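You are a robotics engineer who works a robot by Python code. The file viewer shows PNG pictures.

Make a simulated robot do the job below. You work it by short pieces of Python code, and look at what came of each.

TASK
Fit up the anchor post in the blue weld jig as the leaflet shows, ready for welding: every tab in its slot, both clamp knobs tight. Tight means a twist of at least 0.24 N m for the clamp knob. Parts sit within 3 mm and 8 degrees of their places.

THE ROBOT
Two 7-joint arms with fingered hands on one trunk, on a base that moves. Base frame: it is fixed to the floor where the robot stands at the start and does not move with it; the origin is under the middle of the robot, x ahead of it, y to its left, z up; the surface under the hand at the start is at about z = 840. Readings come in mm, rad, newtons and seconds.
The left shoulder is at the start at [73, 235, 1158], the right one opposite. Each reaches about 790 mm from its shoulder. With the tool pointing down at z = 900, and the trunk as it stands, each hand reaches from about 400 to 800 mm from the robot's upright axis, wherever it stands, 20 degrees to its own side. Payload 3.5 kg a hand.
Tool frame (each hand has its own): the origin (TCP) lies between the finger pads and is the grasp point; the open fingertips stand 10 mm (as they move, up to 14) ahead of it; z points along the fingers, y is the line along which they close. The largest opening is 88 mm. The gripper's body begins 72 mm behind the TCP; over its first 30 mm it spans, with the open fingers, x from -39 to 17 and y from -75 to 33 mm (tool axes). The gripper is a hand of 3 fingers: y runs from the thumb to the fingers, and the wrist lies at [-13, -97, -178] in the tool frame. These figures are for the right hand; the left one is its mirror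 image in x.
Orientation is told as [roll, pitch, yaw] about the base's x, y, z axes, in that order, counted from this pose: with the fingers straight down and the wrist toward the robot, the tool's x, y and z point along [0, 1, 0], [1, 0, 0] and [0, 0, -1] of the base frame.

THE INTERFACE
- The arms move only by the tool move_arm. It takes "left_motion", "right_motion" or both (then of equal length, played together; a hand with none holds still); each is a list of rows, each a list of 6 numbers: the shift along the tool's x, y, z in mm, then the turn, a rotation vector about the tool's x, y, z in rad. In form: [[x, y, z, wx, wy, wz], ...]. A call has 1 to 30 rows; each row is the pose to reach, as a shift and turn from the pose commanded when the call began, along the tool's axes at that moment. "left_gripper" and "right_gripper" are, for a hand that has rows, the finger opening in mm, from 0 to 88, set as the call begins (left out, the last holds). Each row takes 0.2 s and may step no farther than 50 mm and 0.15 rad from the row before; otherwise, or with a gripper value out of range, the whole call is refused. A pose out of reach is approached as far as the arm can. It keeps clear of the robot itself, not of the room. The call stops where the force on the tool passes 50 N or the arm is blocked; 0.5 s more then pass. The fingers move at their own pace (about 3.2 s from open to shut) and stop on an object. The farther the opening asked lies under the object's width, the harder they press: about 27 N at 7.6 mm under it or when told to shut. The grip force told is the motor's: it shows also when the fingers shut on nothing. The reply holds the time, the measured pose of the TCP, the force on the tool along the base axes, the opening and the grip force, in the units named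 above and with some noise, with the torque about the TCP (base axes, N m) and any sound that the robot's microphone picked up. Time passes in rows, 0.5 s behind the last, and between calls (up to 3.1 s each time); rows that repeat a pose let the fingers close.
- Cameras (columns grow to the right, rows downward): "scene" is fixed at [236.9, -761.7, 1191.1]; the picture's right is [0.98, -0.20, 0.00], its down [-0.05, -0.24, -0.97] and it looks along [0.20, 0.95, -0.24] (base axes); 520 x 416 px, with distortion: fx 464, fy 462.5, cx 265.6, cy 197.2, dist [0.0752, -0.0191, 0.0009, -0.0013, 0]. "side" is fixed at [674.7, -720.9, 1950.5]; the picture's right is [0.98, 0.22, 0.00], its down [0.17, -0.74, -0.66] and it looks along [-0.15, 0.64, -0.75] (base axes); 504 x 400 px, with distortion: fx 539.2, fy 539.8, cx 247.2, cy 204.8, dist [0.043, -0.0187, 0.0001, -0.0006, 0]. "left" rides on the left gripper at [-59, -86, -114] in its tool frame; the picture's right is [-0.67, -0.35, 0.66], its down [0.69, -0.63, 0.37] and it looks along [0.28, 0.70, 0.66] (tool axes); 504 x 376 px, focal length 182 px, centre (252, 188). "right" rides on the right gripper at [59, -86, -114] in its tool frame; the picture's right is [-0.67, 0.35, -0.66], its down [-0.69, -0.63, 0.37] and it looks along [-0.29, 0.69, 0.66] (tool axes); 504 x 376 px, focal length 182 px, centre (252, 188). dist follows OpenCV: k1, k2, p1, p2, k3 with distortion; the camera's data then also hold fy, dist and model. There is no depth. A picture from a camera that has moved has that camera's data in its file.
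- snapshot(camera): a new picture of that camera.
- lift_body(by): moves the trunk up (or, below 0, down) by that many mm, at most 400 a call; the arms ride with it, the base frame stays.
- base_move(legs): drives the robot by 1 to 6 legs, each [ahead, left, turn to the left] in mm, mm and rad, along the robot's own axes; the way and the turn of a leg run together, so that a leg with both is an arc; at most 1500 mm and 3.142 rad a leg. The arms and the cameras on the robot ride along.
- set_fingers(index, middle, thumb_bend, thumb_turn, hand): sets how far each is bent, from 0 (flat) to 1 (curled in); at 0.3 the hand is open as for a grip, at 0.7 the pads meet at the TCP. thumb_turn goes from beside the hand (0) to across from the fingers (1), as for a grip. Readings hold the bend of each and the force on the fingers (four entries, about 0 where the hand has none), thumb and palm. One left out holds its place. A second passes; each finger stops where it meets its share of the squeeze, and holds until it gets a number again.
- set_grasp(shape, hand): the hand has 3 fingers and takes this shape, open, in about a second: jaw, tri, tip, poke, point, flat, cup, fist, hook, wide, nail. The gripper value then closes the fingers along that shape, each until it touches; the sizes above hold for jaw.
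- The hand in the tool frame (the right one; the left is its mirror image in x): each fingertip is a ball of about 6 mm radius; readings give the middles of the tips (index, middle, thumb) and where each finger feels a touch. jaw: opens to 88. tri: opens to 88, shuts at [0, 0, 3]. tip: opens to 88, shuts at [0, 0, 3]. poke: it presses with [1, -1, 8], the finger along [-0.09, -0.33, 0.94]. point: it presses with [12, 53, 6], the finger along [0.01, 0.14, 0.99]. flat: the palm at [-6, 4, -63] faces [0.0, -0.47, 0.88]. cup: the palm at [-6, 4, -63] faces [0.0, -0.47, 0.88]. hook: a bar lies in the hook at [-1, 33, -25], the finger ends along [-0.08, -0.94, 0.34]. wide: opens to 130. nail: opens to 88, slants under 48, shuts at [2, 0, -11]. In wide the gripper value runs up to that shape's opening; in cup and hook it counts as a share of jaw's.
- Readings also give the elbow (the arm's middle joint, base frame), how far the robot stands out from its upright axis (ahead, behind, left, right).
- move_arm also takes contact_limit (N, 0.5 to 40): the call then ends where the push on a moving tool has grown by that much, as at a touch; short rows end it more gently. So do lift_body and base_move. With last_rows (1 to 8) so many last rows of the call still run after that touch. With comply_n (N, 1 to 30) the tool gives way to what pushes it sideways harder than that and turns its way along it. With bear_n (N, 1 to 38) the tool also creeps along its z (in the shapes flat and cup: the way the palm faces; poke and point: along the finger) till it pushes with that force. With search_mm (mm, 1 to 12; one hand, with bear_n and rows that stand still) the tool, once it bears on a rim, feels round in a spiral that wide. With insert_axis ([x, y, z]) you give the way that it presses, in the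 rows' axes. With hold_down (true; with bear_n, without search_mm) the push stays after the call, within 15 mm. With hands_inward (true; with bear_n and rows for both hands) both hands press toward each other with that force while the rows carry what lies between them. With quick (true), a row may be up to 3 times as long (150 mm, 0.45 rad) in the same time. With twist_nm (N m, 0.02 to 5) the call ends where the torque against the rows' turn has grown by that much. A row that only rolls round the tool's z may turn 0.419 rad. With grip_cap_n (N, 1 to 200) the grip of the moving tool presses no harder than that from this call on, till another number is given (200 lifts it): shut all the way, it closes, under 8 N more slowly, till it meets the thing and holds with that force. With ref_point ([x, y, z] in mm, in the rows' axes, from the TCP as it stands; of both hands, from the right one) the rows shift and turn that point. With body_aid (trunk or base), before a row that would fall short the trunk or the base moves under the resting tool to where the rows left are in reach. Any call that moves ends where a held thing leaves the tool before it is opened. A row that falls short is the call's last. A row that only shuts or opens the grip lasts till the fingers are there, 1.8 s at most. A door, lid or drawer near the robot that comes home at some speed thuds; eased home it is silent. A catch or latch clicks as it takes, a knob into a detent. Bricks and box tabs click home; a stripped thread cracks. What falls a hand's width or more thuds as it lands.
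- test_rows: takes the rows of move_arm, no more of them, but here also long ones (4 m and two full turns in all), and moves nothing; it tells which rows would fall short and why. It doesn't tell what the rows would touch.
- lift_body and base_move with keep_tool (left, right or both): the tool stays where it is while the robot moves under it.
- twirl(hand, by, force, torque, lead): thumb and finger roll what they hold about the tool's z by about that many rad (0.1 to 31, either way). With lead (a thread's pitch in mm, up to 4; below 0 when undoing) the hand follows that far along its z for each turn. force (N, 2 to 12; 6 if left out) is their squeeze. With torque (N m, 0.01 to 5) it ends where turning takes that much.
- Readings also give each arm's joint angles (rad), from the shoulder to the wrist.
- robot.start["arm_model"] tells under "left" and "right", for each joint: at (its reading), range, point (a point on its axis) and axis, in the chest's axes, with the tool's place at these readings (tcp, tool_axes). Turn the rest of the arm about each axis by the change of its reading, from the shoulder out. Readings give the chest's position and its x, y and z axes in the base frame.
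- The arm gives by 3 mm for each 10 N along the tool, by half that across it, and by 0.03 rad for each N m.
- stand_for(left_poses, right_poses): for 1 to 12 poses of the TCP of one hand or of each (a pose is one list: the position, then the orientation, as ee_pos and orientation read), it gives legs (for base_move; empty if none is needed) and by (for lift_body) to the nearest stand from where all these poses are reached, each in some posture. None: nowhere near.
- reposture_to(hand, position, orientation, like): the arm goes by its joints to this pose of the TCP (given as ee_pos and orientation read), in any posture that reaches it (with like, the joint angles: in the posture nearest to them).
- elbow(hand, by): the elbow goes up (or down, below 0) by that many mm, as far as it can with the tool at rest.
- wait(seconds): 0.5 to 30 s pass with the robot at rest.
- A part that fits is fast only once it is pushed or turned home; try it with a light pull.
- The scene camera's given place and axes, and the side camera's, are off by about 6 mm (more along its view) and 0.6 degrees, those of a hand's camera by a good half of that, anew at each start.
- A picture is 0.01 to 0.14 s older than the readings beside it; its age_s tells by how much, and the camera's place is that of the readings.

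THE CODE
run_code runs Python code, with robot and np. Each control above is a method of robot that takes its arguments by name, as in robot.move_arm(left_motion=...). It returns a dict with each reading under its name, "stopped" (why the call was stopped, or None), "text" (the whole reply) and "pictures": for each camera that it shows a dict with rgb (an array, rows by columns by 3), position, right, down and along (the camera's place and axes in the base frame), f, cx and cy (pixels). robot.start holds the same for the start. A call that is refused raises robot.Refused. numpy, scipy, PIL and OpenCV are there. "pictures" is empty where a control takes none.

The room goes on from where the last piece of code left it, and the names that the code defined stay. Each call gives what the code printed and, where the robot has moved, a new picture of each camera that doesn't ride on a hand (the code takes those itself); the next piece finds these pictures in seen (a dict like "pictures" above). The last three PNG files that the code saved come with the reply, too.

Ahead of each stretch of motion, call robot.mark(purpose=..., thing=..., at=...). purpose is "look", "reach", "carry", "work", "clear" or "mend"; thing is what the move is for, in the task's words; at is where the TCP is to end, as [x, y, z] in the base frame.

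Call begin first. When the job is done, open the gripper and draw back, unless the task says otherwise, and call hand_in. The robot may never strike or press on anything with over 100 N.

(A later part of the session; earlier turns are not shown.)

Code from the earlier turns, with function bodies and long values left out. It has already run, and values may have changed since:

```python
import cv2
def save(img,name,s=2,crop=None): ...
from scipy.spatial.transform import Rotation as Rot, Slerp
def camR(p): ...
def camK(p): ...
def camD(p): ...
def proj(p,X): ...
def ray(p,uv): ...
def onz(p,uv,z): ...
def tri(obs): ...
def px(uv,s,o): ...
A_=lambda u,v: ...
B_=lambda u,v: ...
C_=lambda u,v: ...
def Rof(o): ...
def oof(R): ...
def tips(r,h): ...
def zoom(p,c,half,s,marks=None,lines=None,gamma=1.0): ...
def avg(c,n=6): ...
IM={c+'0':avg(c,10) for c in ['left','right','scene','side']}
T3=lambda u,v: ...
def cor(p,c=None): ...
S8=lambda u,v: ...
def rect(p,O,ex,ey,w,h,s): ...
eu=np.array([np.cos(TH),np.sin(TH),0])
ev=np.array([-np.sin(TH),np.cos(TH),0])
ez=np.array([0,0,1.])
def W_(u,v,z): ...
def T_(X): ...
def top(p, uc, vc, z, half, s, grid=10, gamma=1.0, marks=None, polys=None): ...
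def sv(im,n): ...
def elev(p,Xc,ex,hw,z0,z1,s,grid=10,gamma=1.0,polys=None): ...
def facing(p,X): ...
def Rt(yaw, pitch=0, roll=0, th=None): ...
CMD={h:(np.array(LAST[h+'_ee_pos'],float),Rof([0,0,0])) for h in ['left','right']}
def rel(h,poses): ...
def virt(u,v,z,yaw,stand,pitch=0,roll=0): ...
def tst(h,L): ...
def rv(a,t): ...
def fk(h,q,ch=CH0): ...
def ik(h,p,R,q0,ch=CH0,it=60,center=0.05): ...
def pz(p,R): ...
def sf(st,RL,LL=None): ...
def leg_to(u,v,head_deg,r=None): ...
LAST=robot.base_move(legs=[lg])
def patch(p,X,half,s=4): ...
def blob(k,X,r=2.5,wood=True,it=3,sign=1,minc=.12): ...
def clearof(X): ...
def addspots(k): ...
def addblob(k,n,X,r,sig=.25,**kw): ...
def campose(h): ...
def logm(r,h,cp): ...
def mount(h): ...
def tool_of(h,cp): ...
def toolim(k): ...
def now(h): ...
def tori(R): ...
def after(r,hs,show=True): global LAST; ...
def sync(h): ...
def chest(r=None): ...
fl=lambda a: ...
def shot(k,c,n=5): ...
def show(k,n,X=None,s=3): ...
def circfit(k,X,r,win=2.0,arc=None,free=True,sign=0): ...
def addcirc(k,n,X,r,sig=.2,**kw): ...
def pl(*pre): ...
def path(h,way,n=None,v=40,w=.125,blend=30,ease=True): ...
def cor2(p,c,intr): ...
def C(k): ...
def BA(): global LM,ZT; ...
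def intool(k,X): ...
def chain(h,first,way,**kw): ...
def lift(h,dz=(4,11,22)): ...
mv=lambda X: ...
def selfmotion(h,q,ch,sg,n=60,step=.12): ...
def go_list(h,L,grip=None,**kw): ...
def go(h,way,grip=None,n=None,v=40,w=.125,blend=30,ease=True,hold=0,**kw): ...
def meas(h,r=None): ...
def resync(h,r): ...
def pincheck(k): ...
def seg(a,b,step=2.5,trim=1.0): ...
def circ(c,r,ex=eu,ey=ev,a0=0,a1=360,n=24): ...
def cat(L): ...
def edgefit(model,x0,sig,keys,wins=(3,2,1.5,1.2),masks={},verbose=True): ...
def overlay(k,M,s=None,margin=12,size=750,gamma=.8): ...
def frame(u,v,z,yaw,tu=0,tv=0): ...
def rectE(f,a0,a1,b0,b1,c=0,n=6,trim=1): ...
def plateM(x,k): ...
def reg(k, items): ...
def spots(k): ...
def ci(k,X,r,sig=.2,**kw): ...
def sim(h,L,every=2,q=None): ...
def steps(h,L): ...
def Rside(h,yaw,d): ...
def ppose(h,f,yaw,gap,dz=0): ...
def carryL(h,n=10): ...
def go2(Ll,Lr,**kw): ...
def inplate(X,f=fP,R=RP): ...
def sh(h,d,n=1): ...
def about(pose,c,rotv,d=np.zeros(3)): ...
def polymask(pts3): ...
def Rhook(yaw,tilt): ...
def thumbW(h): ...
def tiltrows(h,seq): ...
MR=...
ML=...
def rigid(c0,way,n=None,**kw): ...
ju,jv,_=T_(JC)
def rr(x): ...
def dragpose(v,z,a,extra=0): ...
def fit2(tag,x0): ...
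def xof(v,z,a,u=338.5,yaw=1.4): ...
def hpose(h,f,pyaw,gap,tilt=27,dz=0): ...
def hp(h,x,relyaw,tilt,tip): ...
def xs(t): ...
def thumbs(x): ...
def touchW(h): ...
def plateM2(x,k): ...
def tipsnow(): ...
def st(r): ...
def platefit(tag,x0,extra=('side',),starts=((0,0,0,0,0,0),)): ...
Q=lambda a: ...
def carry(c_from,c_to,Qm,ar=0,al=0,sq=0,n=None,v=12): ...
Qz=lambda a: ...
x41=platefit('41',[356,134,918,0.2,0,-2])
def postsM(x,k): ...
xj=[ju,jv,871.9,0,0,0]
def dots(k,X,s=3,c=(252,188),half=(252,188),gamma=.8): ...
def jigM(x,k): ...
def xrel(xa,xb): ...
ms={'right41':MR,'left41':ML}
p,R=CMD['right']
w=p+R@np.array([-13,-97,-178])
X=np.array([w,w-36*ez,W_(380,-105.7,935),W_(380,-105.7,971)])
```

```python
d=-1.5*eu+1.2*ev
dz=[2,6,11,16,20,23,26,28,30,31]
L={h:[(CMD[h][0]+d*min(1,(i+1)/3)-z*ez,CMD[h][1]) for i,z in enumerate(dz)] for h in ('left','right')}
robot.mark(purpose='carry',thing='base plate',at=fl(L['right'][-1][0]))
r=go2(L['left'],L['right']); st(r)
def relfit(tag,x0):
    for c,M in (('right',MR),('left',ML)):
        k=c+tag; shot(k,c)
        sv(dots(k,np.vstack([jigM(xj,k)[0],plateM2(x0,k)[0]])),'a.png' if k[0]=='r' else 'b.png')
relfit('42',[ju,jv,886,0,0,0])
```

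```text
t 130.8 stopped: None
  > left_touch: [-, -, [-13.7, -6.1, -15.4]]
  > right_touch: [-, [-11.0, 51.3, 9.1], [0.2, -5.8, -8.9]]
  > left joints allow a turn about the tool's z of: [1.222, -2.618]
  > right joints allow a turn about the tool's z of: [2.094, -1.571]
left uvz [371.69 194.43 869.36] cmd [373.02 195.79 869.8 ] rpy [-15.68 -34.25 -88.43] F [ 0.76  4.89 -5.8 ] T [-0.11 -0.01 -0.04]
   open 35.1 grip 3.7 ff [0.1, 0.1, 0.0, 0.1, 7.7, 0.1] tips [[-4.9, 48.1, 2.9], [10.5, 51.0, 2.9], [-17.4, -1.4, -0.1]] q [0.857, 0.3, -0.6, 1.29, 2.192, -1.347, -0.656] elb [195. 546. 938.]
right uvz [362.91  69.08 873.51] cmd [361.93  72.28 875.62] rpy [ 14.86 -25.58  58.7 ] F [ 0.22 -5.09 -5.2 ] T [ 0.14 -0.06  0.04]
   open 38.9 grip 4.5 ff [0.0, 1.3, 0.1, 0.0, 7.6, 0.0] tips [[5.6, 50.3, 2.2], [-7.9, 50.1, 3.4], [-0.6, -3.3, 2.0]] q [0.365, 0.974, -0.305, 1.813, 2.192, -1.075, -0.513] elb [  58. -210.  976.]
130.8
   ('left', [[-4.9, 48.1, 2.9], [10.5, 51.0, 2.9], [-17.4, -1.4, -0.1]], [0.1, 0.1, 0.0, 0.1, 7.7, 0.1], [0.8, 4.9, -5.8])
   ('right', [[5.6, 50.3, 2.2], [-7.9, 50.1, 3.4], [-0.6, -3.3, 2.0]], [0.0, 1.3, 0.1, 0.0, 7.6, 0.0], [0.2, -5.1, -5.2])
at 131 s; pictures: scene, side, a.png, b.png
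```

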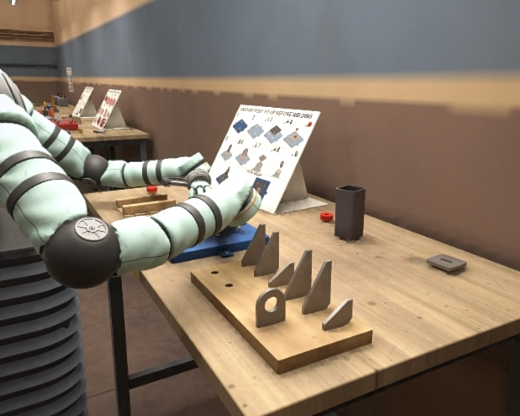

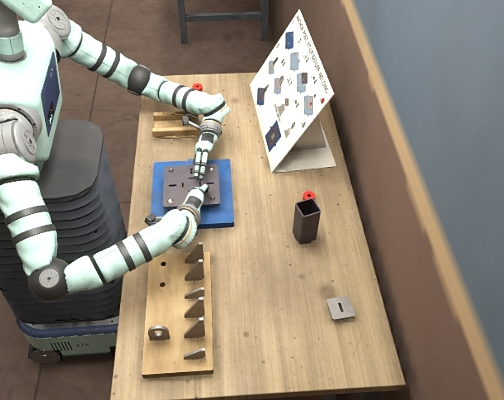

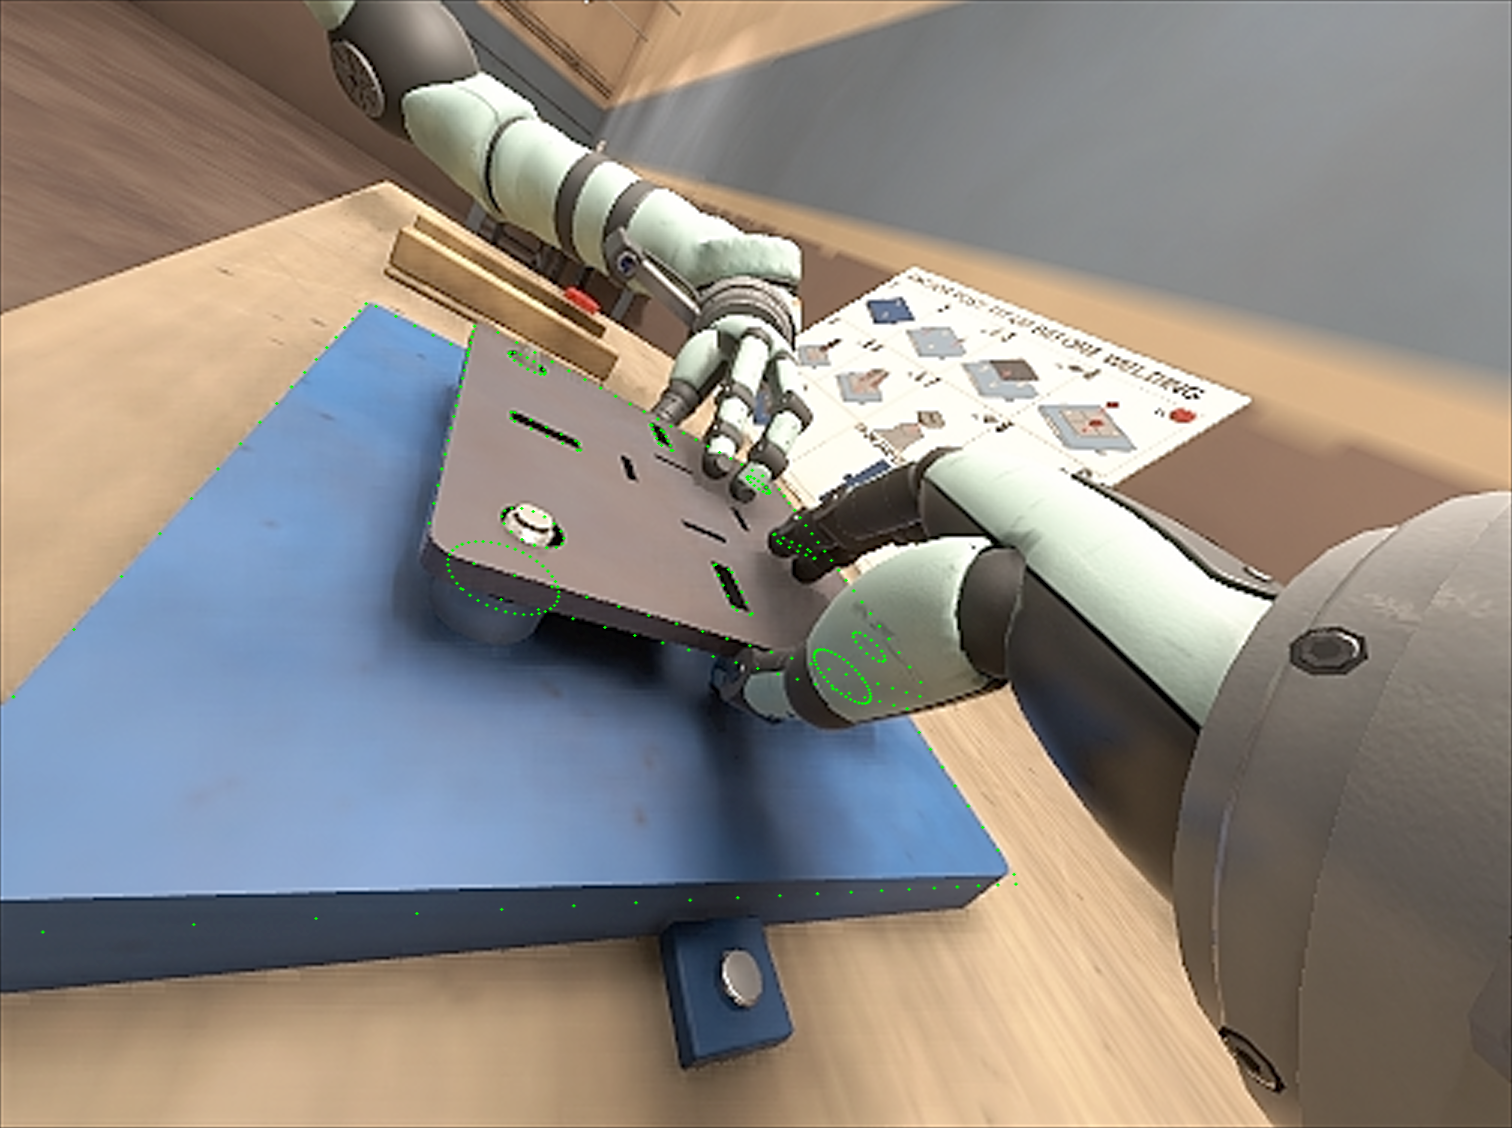

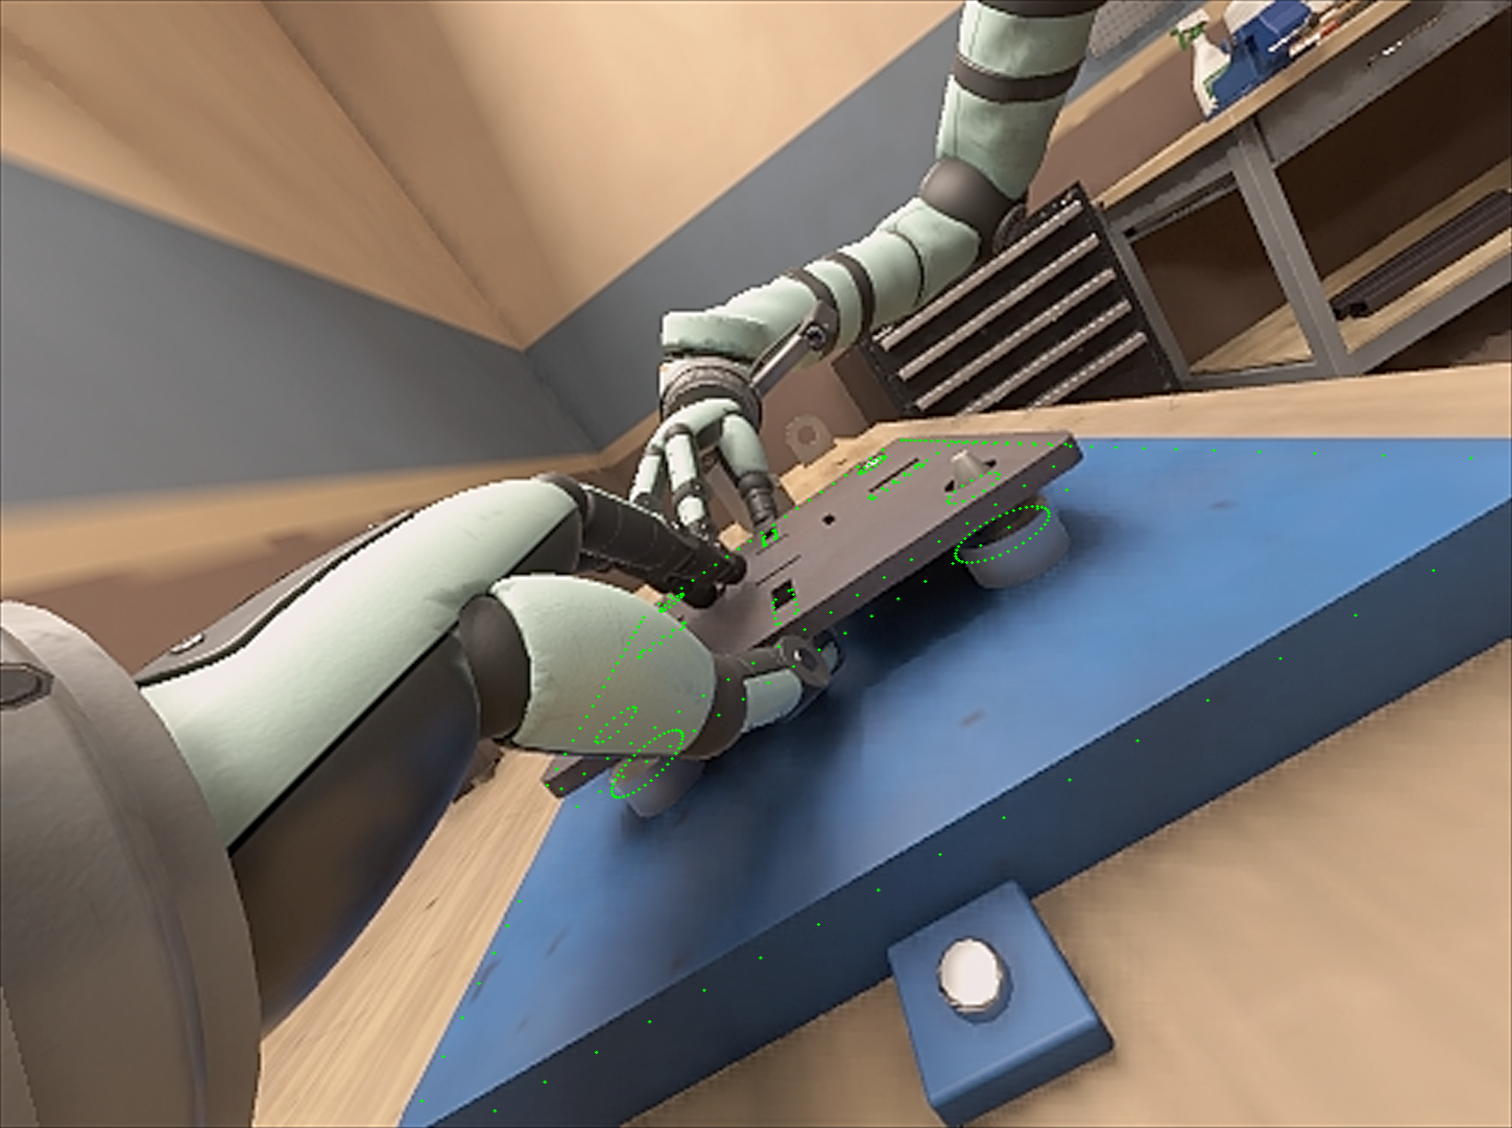

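```python
od=[(.7,1.3),(2,2.2),(3.5,2.6),(5,2.8),(6.5,3),(8,3),(10,3),(12,3),(15,3),(19,3),(24,2)]
L={h:[(CMD[h][0]+s*o*ev-z*ez,CMD[h][1]) for o,z in od] for h,s in (('left',1),('right',-1))}
robot.mark(purpose='carry',thing='base plate',at=fl(L['right'][-1][0]))
r=go2(L['left'],L['right']); st(r)
relfit('43',[ju,jv,878,0,0,0])
```

```text
t 133.4 stopped: stopped in row 9 (right hand): the held thing left the tool; the commanded pose is now the measured one
  > left_touch: [-, -, [-16.2, 3.3, -7.1]]
  > right_touch: [-, -, [3.3, 3.7, 2.3]]
  > left joints allow a turn about the tool's z of: [1.396, -2.618]
  > right joints allow a turn about the tool's z of: [0.524, -1.396]
  > stopped in row 9 (right hand): the held thing left the tool; the commanded pose is now the measured one
left uvz [371.63 208.16 865.47] cmd [370.93 207.81 866.34] rpy [-15.71 -34.1  -88.41] F [ 0.49  0.58 -4.3 ] T [-0.05 -0.04  0.  ]
   open 32.7 grip 2.8 ff [0.0, 0.0, 0.0, 0.0, 4.6, 0.0] tips [[-4.9, 48.1, 2.9], [10.5, 51.0, 2.9], [-15.7, 2.6, -0.7]] q [0.838, 0.325, -0.593, 1.302, 2.21, -1.365, -0.665] elb [189. 554. 940.]
right uvz [363.42  56.28 872.56] cmd [363.49  55.67 872.31] rpy [ 14.84 -25.47  58.69] F [-0.67 -2.2  -1.  ] T [-0.01 -0.02 -0.01]
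   open 34.9 grip 1.4 ff [0.0, 0.1, 0.1, 0.1, 2.7, 0.0] tips [[5.6, 50.3, 2.2], [-8.9, 48.7, 3.3], [1.3, 0.6, 1.4]] q [0.353, 0.983, -0.286, 1.787, 2.229, -1.101, -0.541] elb [  60. -210.  982.]
133.4
   ('left', [[-4.9, 48.1, 2.9], [10.5, 51.0, 2.9], [-15.7, 2.6, -0.7]], [0.0, 0.0, 0.0, 0.0, 4.6, 0.0], [0.5, 0.6, -4.3])
   ('right', [[5.6, 50.3, 2.2], [-8.9, 48.7, 3.3], [1.3, 0.6, 1.4]], [0.0, 0.1, 0.1, 0.1, 2.7, 0.0], [-0.7, -2.2, -1.0])
at 133 s; pictures: scene, side, a.png, b.png
```

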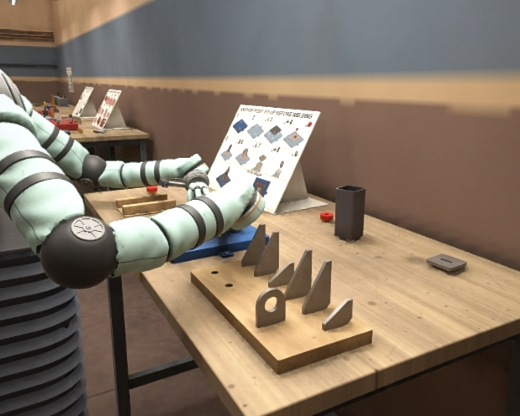

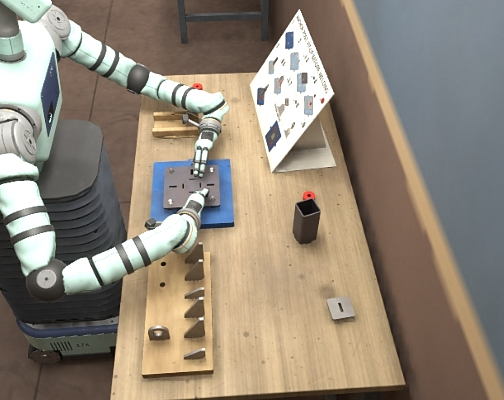

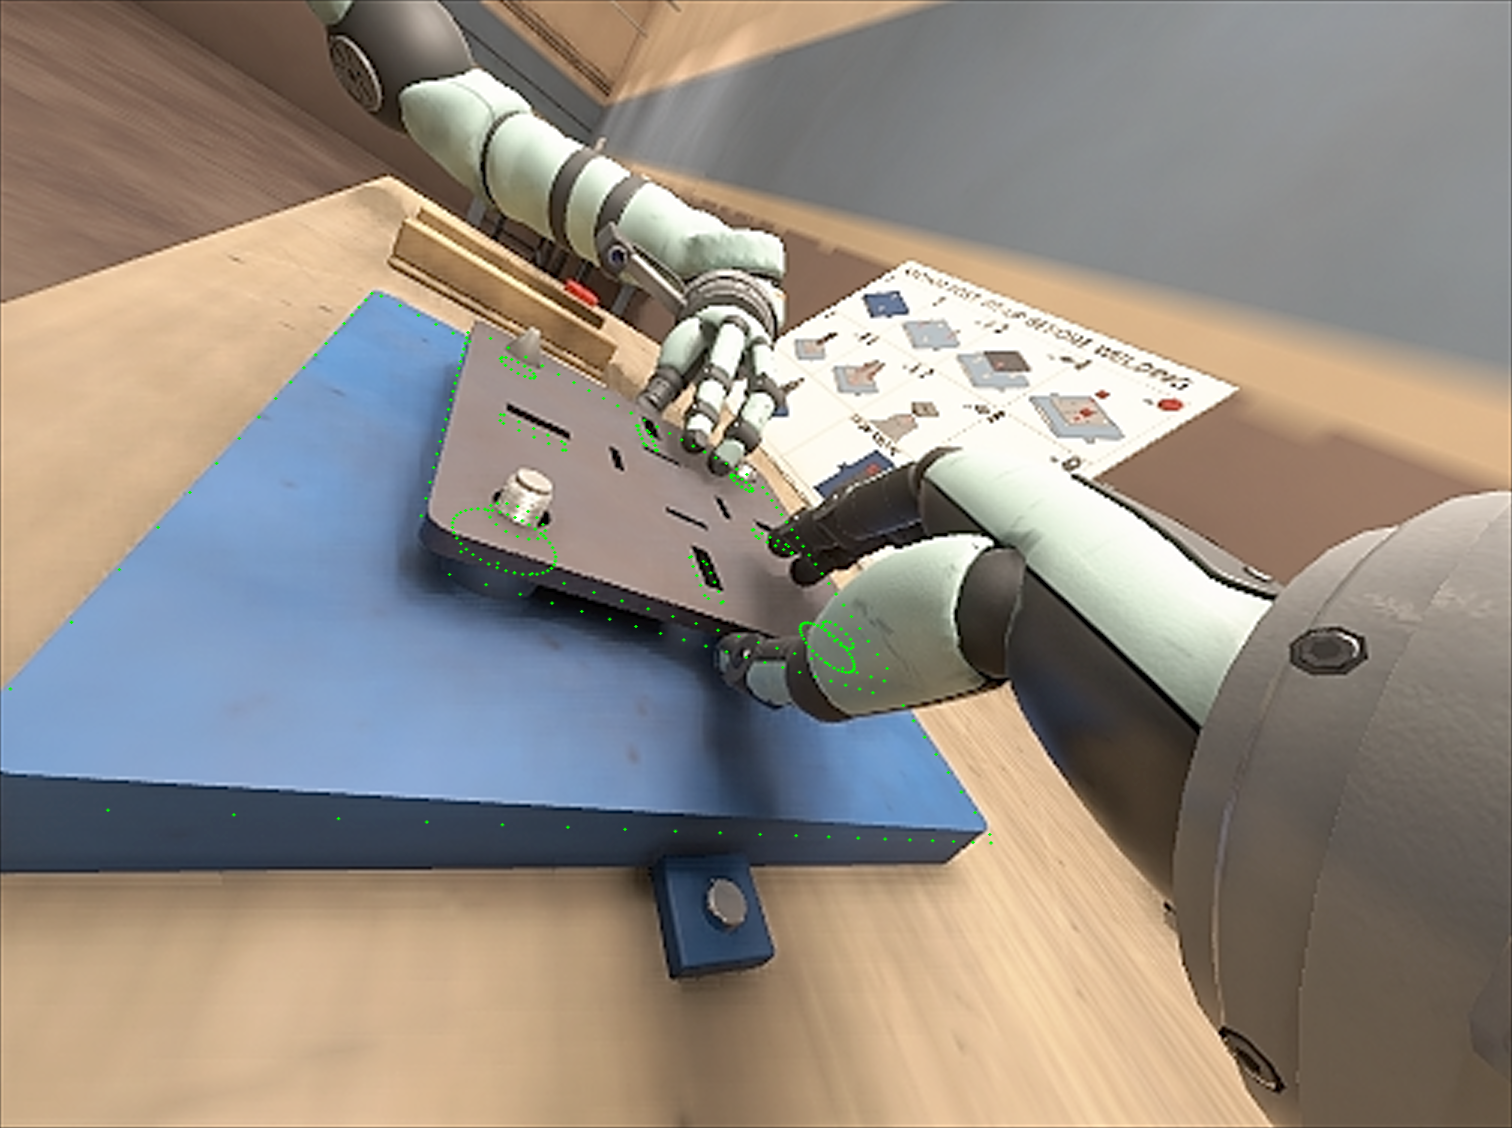

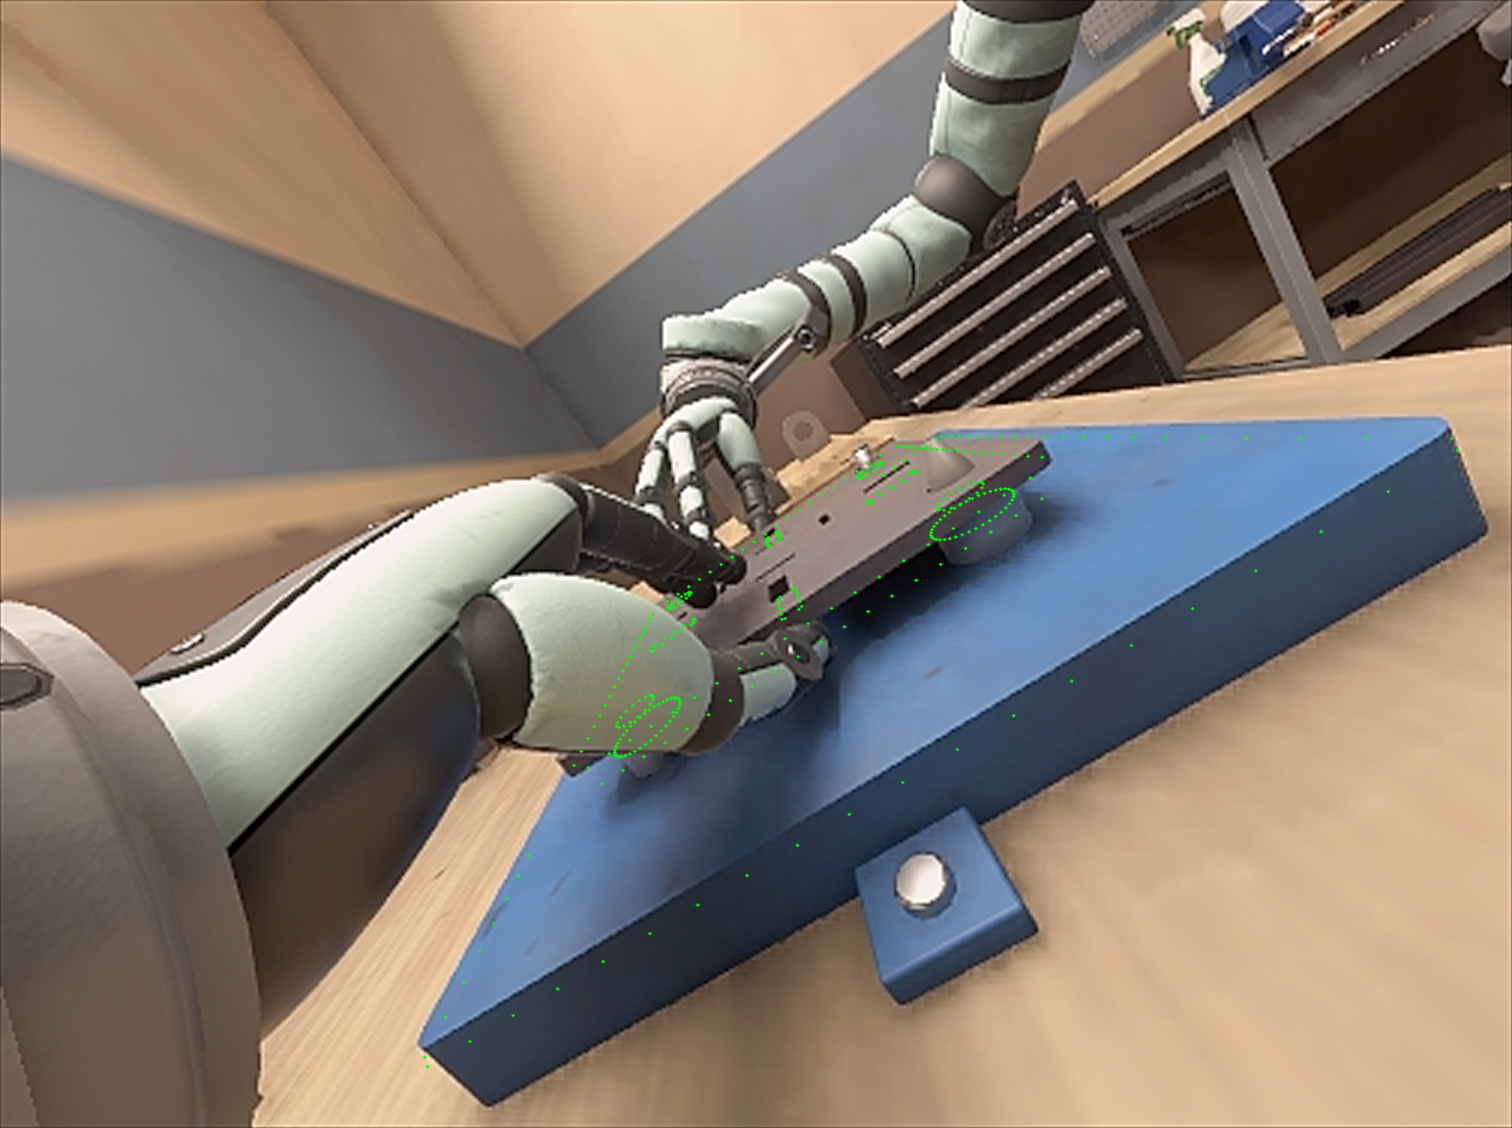

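```python
print([ (j['range']) for j in robot.start['arm_model']['left']['joints']] if isinstance(robot.start['arm_model']['left'],dict) and 'joints' in robot.start['arm_model']['left'] else robot.start['arm_model']['left'])
print(T_(LAST['chest position']),LAST['chest axes'],LAST['trunk travel left (down, up)'])
out=lambda h,s:[(CMD[h][0]+s*o*ev+z*ez,CMD[h][1]) for o,z in ((3,0),(7,0),(12,0.5),(18,3),(24,12))]
Ll=chain('left',out('left',1),[(W_(372,280,945),Rt(-75,-22,-10)),(W_(373,607,945),Rt(0,0,0))],n=15)
Lr=chain('right',out('right',-1),[(W_(368,20,930),Rt(58,-16,10)),(W_(385,-40,985),Rt(55,0,0))],n=15)
sim('left',Ll,3); sim('right',Lr,3)
print(robot.test_rows(left_motion=rel('left',Ll),right_motion=rel('right',Lr))['text'])
```

```text
{'at': [1.42716, 1.38911, -0.6929, 1.94011, 1.98182, -1.90346, 1.48248], 'range': [[-1.15192, 2.96706], [-0.40143, 2.56563], [-2.56563, 2.56563], [0.03491, 2.51327], [-2.86234, 2.86234], [-2.86234, 2.86234], [-3.00197, 3.00197]], 'point': [[36.6, 172.8, 0.9], [56.2, 235.1, 17.3], [97.6, 313.4, 35.3], [213.5, 482.0, 93.8], [274.7, 430.4, 146.6], [363.8, 281.9, 234.8], [402.9, 281.9, 196.1]], 'axis': [[0.0009, -0.9553, -0.2957], [0.1405, -0.2926, 0.9458], [-0.458, -0.8662, -0.2], [0.5856, -0.1247, -0.801], [-0.4584, 0.764, -0.4541], [-0.9626, -0.0773, -0.2598], [-0.7097, -0.0003, 0.7045]], 'slides': [False, False, False, False, False, False, False], 'tcp': [485.1, 269.2, 72.7], 'tool_axes': [[-0.0009, 1.0, -0.0005], [0.9898, 0.0009, 0.1429], [0.1429, -0.0003, -0.9897]]}
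[ -73.12  266.   1147.6 ] [[0.9455, 0.2923, -0.1432], [-0.2951, 0.9555, 0.0016], [0.1373, 0.0408, 0.9897]] [-225.0, 229.0]
0 [ 0.84  0.33 -0.59  1.29  2.22 -1.37 -0.66] 0.000 [192. 552. 939.]
3 [ 0.83  0.36 -0.58  1.32  2.24 -1.39 -0.66] 0.000 [189. 563. 940.]
6 [ 0.83  0.5  -0.59  1.55  2.12 -1.28 -0.44] 0.000 [188. 602. 953.]
9 [ 0.81  0.82 -0.59  1.93  1.78 -1.13  0.1 ] 0.000 [171. 684. 999.]
12 [ 0.69  1.09 -0.5   2.12  1.56 -1.12  0.54] 0.000 [ 121.  746. 1036.]
15 [ 0.57  1.32 -0.41  2.2   1.43 -1.19  0.92] 0.000 [  78.  782. 1082.]
18 [ 0.5   1.48 -0.38  2.18  1.39 -1.3   1.22] 0.000 [  52.  796. 1122.]
19 [ 0.49  1.49 -0.38  2.17  1.39 -1.32  1.25] 0.000 [  50.  797. 1126.]
0 [ 0.36  0.98 -0.29  1.77  2.24 -1.12 -0.55] 0.000 [  60. -212.  978.]
3 [ 0.35  1.   -0.26  1.75  2.29 -1.15 -0.57] 0.000 [  56. -216.  983.]
6 [ 0.37  1.06 -0.25  1.78  2.29 -1.15 -0.51] 0.000 [  58. -226. 1000.]
9 [ 0.44  1.18 -0.28  1.86  2.22 -1.14 -0.35] 0.000 [  68. -240. 1035.]
12 [ 0.51  1.28 -0.31  1.89  2.18 -1.18 -0.23] 0.000 [  75. -249. 1068.]
15 [ 0.59  1.36 -0.34  1.89  2.16 -1.24 -0.14] 0.000 [  80. -253. 1096.]
18 [ 0.68  1.41 -0.38  1.88  2.15 -1.32 -0.06] 0.000 [  85. -254. 1118.]
19 [ 0.69  1.42 -0.38  1.87  2.15 -1.33 -0.05] 0.000 [  86. -254. 1120.]
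every row is in reach
left fingertips at the last pose, as now bent (base frame): [[226.0, 701.0, 940.0], [224.0, 716.0, 940.0], [185.0, 677.0, 944.0]]
right fingertips at the last pose, as now bent (base frame): [[389.0, 124.0, 983.0], [402.0, 119.0, 982.0], [377.0, 76.0, 984.0]]
at 133 s; pictures: scene, side
```

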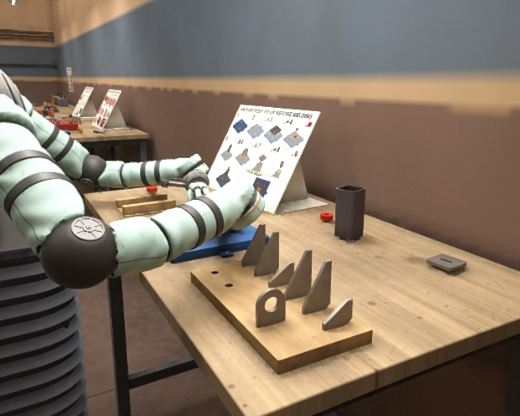

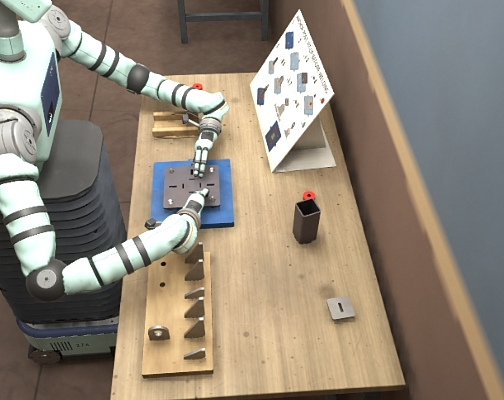

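```python
Ll=out('left',1);Lr=out('right',-1)
robot.mark(purpose='clear',thing='base plate',at=fl(Lr[-1][0]))
r=go2(Ll,Lr); st(r)
```

```text
t 135.4 stopped: None
  > left joints allow a turn about the tool's z of: [1.396, -2.618]
  > right joints allow a turn about the tool's z of: [0.698, -1.222]
left uvz [370.64 234.03 878.58] cmd [370.93 231.81 878.34] rpy [-15.71 -34.18 -88.38] F [ 0.41 -0.02 -0.7 ] T [0.02 0.02 0.01]
   open 30.3 grip 0.1 ff [0.1, 0.0, 0.1, 0.0, 0.0, 0.1] tips [[-4.9, 48.1, 2.9], [10.5, 51.0, 2.9], [-18.7, 6.5, -4.6]] q [0.826, 0.393, -0.572, 1.367, 2.255, -1.398, -0.625] elb [186. 570. 941.]
right uvz [364.01  35.02 882.33] cmd [363.49  31.67 884.31] rpy [ 14.78 -25.37  58.64] F [ 0.77  0.81 -0.4 ] T [-0.01 -0.04  0.01]
   open 30.7 grip 0.0 ff [0.1, 0.1, 0.0, 0.0, 0.1, 0.0] tips [[5.6, 50.3, 2.2], [-8.9, 48.7, 3.3], [2.2, 4.1, -0.6]] q [0.34, 1.021, -0.244, 1.763, 2.306, -1.152, -0.56] elb [  54. -222.  989.]
135.4
   ('left', [[-4.9, 48.1, 2.9], [10.5, 51.0, 2.9], [-18.7, 6.5, -4.6]], [0.1, 0.0, 0.1, 0.0, 0.0, 0.1], [0.4, -0.0, -0.7])
   ('right', [[5.6, 50.3, 2.2], [-8.9, 48.7, 3.3], [2.2, 4.1, -0.6]], [0.1, 0.1, 0.0, 0.0, 0.1, 0.0], [0.8, 0.8, -0.4])
at 135 s; pictures: scene, side
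```

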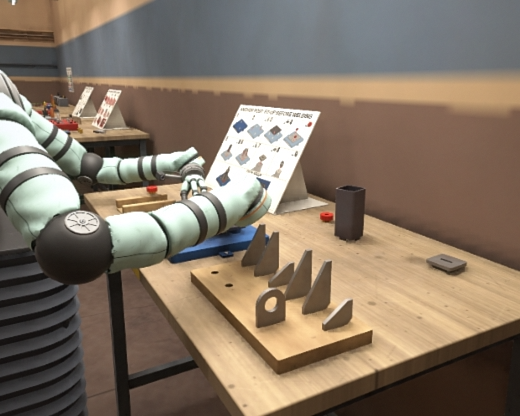

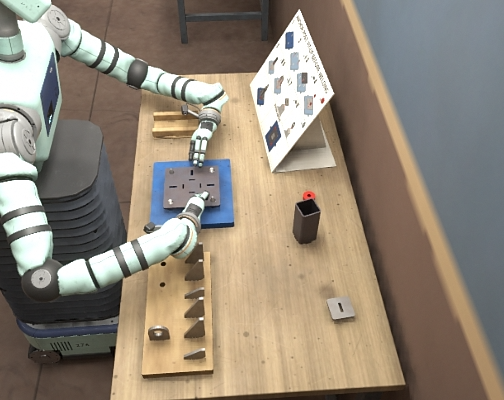

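```python
for c,M,d in (('right',MR,[0,2,1.5,0,0,0]),('left',ML,[-2,0,3,0,0,0])):
    k=c+'44'; shot(k,c); ms={k:M}
    xq=edgefit(jigM,np.array(xj)+d,[3,3,3,1,1,1],[k],wins=(6,3,2,1.5),masks=ms)
    xp=edgefit(plateM2,xq+[0,0,6,0,0,0],[2,2,2,1,1,1],[k],wins=(3,2,1.5),masks=ms)
    print(k,xrel(xp,xq))
    if c=='right': sv(dots(k,np.vstack([jigM(xq,k)[0],plateM2(xp,k)[0]])),'b.png')
Ll=path('left',[(W_(372,280,945),Rt(-82,-24,-10)),(W_(373.3,607,925),Rt(-50,0,0))],n=14)
Lr=path('right',[(W_(368,15,930),Rt(58,-18,10)),(W_(400,-45,975),Rt(55,-8,0))],n=14)
sim('left',Ll,4); sim('right',Lr,4)
```

```text
fit [357.31 132.75 875.57   0.14  -1.27   0.12] sd [0.08 0.21 0.16 0.05 0.09 0.1 ] n [65] med px 0.11
fit [356.72 137.99 877.91  -0.1   -0.2   -0.11] sd [0.11 0.37 0.16 0.08 0.07 0.08] n [164] med px 0.15
right44 [-0.59  5.18  2.46  1.07 -0.23 -0.24]
fit [354.44 134.15 874.04  -0.37   0.19   0.14] sd [0.19 0.22 0.16 0.18 0.12 0.12] n [75] med px 0.12
fit [354.65 133.09 879.15   0.02  -0.15   0.2 ] sd [0.15 0.72 0.25 0.16 0.1  0.15] n [113] med px 0.14
left44 [ 0.2  -1.04  5.12 -0.33  0.06  0.39]
0 [ 0.84  0.42 -0.57  1.4   2.23 -1.38 -0.59] 0.000 [188. 578. 948.]
4 [ 0.82  0.79 -0.55  1.8   2.04 -1.28 -0.19] 0.000 [172. 676. 997.]
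8 [ 0.65  1.11 -0.41  1.9   2.03 -1.28 -0.11] 0.000 [ 109.  752. 1040.]
12 [ 0.46  1.34 -0.28  1.86  2.02 -1.25 -0.13] 0.000 [  56.  788. 1083.]
13 [ 0.44  1.35 -0.27  1.85  2.01 -1.25 -0.13] 0.000 [  52.  790. 1087.]
0 [ 0.36  1.03 -0.25  1.75  2.31 -1.16 -0.55] 0.000 [  56. -221.  992.]
4 [ 0.42  1.16 -0.26  1.83  2.24 -1.14 -0.39] 0.000 [  63. -239. 1032.]
8 [ 0.49  1.27 -0.27  1.84  2.19 -1.17 -0.29] 0.000 [  69. -249. 1067.]
12 [ 0.57  1.34 -0.29  1.81  2.16 -1.22 -0.23] 0.000 [  76. -253. 1093.]
13 [ 0.58  1.35 -0.29  1.81  2.16 -1.23 -0.23] 0.000 [  76. -254. 1095.]
at 135 s; pictures: b.png
```

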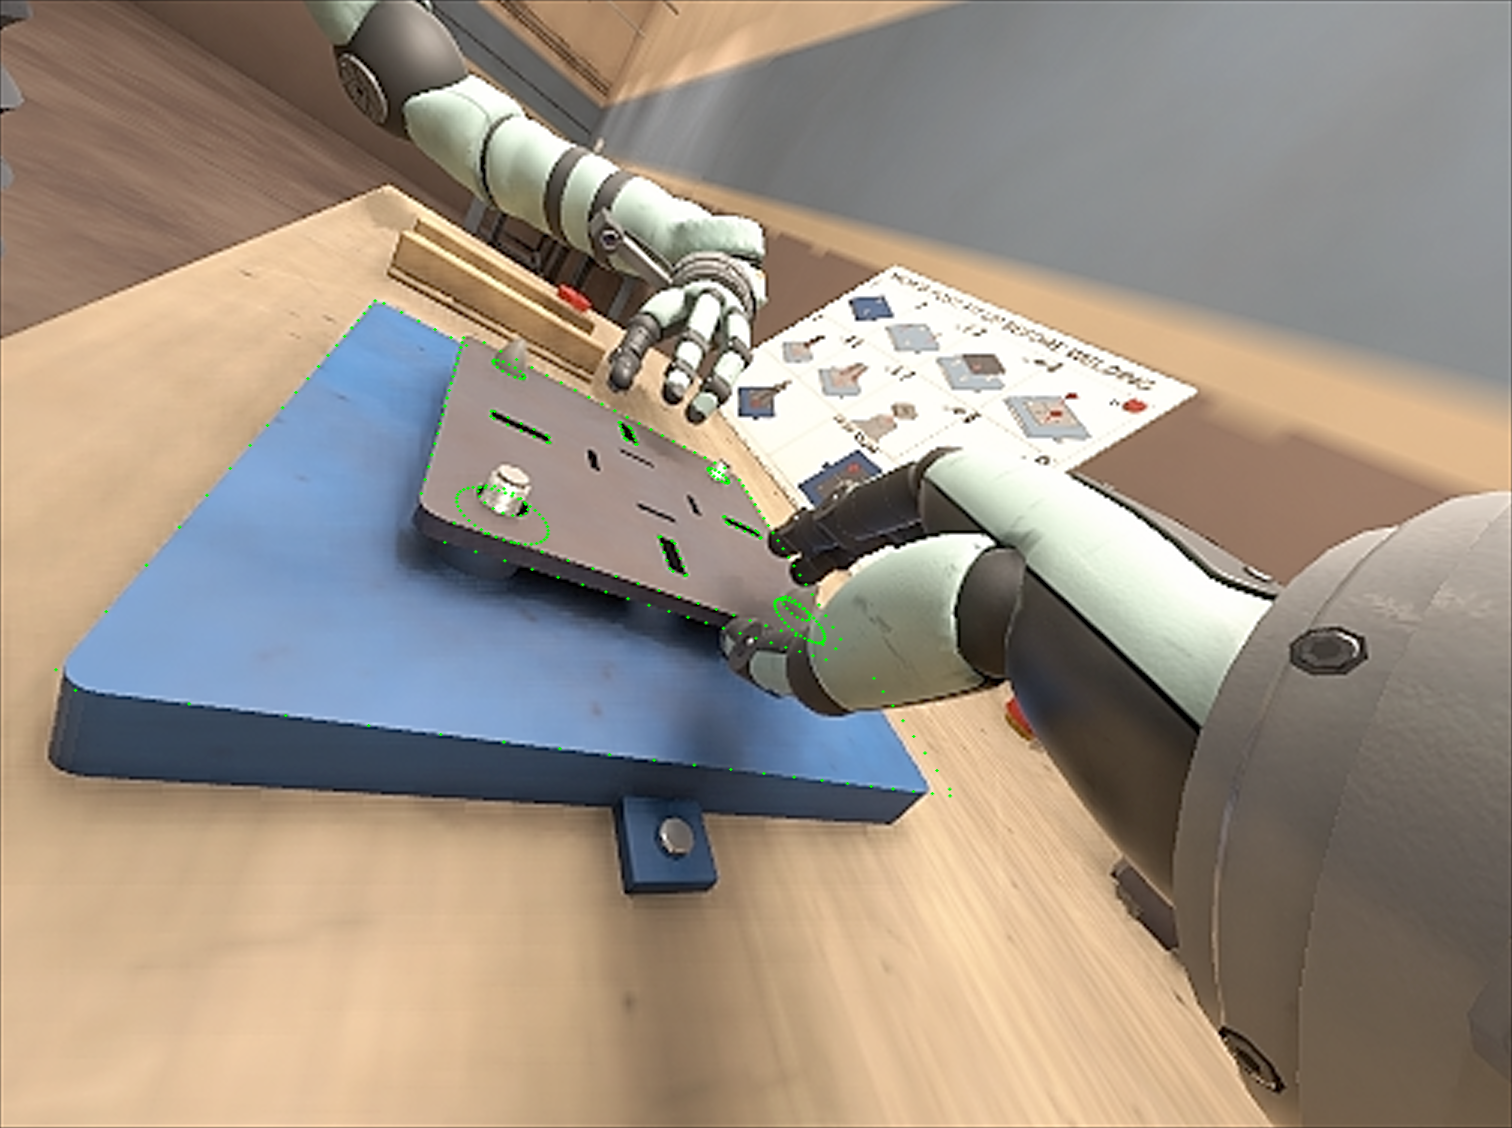

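```python
robot.mark(purpose='reach',thing='clamp knob',at=fl(Ll[-1][0]))
r=go2(Ll,Lr,left_gripper=88,right_gripper=88)
r=after(robot.set_grasp(shape='tip',hand='left'),['left'])
shot('left45','left'); shot('right45','right'); shot('scene45','scene'); shot('side45','side')
sv(dots('left45',circ(LM['knobL'],17)[0]),'a.png')
xP=edgefit(plateM2,[ju,jv,878,0,0,0],[2,2,2,1,1,1],['side45','scene45'],wins=(2,1.5,1.2))
sv(np.hstack([overlay(k,plateM2(xP,k)) for k in ('side45','scene45')]),'b.png')
```

```text
t 139.3 stopped: None
  > left joints allow a turn about the tool's z of: [1.396, -1.92]
  > right joints allow a turn about the tool's z of: [2.094, -1.222]
left uvz [372.2  609.15 921.8 ] cmd [373.3 607.  925. ] rpy [ -0.29  -0.21 -50.14] F [0.43 0.71 1.1 ] T [-0.01  0.03  0.02]
   open 81.6 grip 0.0 ff [0.1, 0.0, 0.1, 0.1, 0.0, 0.1] tips [[-5.1, 46.3, 2.5], [10.3, 49.8, 3.2], [-0.6, -49.5, 1.0]] q [0.417, 1.361, -0.248, 1.862, 2.021, -1.237, -0.145] elb [  47.  792. 1085.]
right uvz [398.6  -42.23 974.8 ] cmd [400. -45. 975.] rpy [-0.04 -7.93 54.8 ] F [-0.21 -0.35  0.8 ] T [-0.02 -0.04  0.  ]
   open 87.1 grip 0.1 ff [0.0, 0.0, 0.1, 0.1, 0.0, 0.0] tips [[5.1, 47.8, 2.8], [-10.0, 50.1, 4.0], [0.1, -50.1, 0.8]] q [0.559, 1.363, -0.276, 1.827, 2.155, -1.22, -0.216] elb [  74. -253. 1096.]
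t 140.9 stopped: None
left uvz [372.21 609.14 921.82] cmd [373.3 607.  925. ] rpy [ -0.29  -0.21 -50.15] F [-0.5  -0.27  0.4 ] T [0.01 0.02 0.01]
   open 82.5 grip 0.1 ff [0.0, 0.1, 0.0, 0.0, 0.1, 0.0] tips [[0.3, 48.8, 2.1], [6.9, -2.9, -38.0], [-0.6, -49.5, 1.0]] q [0.417, 1.361, -0.248, 1.862, 2.021, -1.237, -0.145] elb [  47.  792. 1085.]
fit [356.31 135.54 877.23  -0.26  -0.01  -0.13] sd [0.13 0.28 0.15 0.13 0.08 0.12] n [132, 141] med px 0.15
at 141 s; pictures: scene, side, a.png, b.png
```

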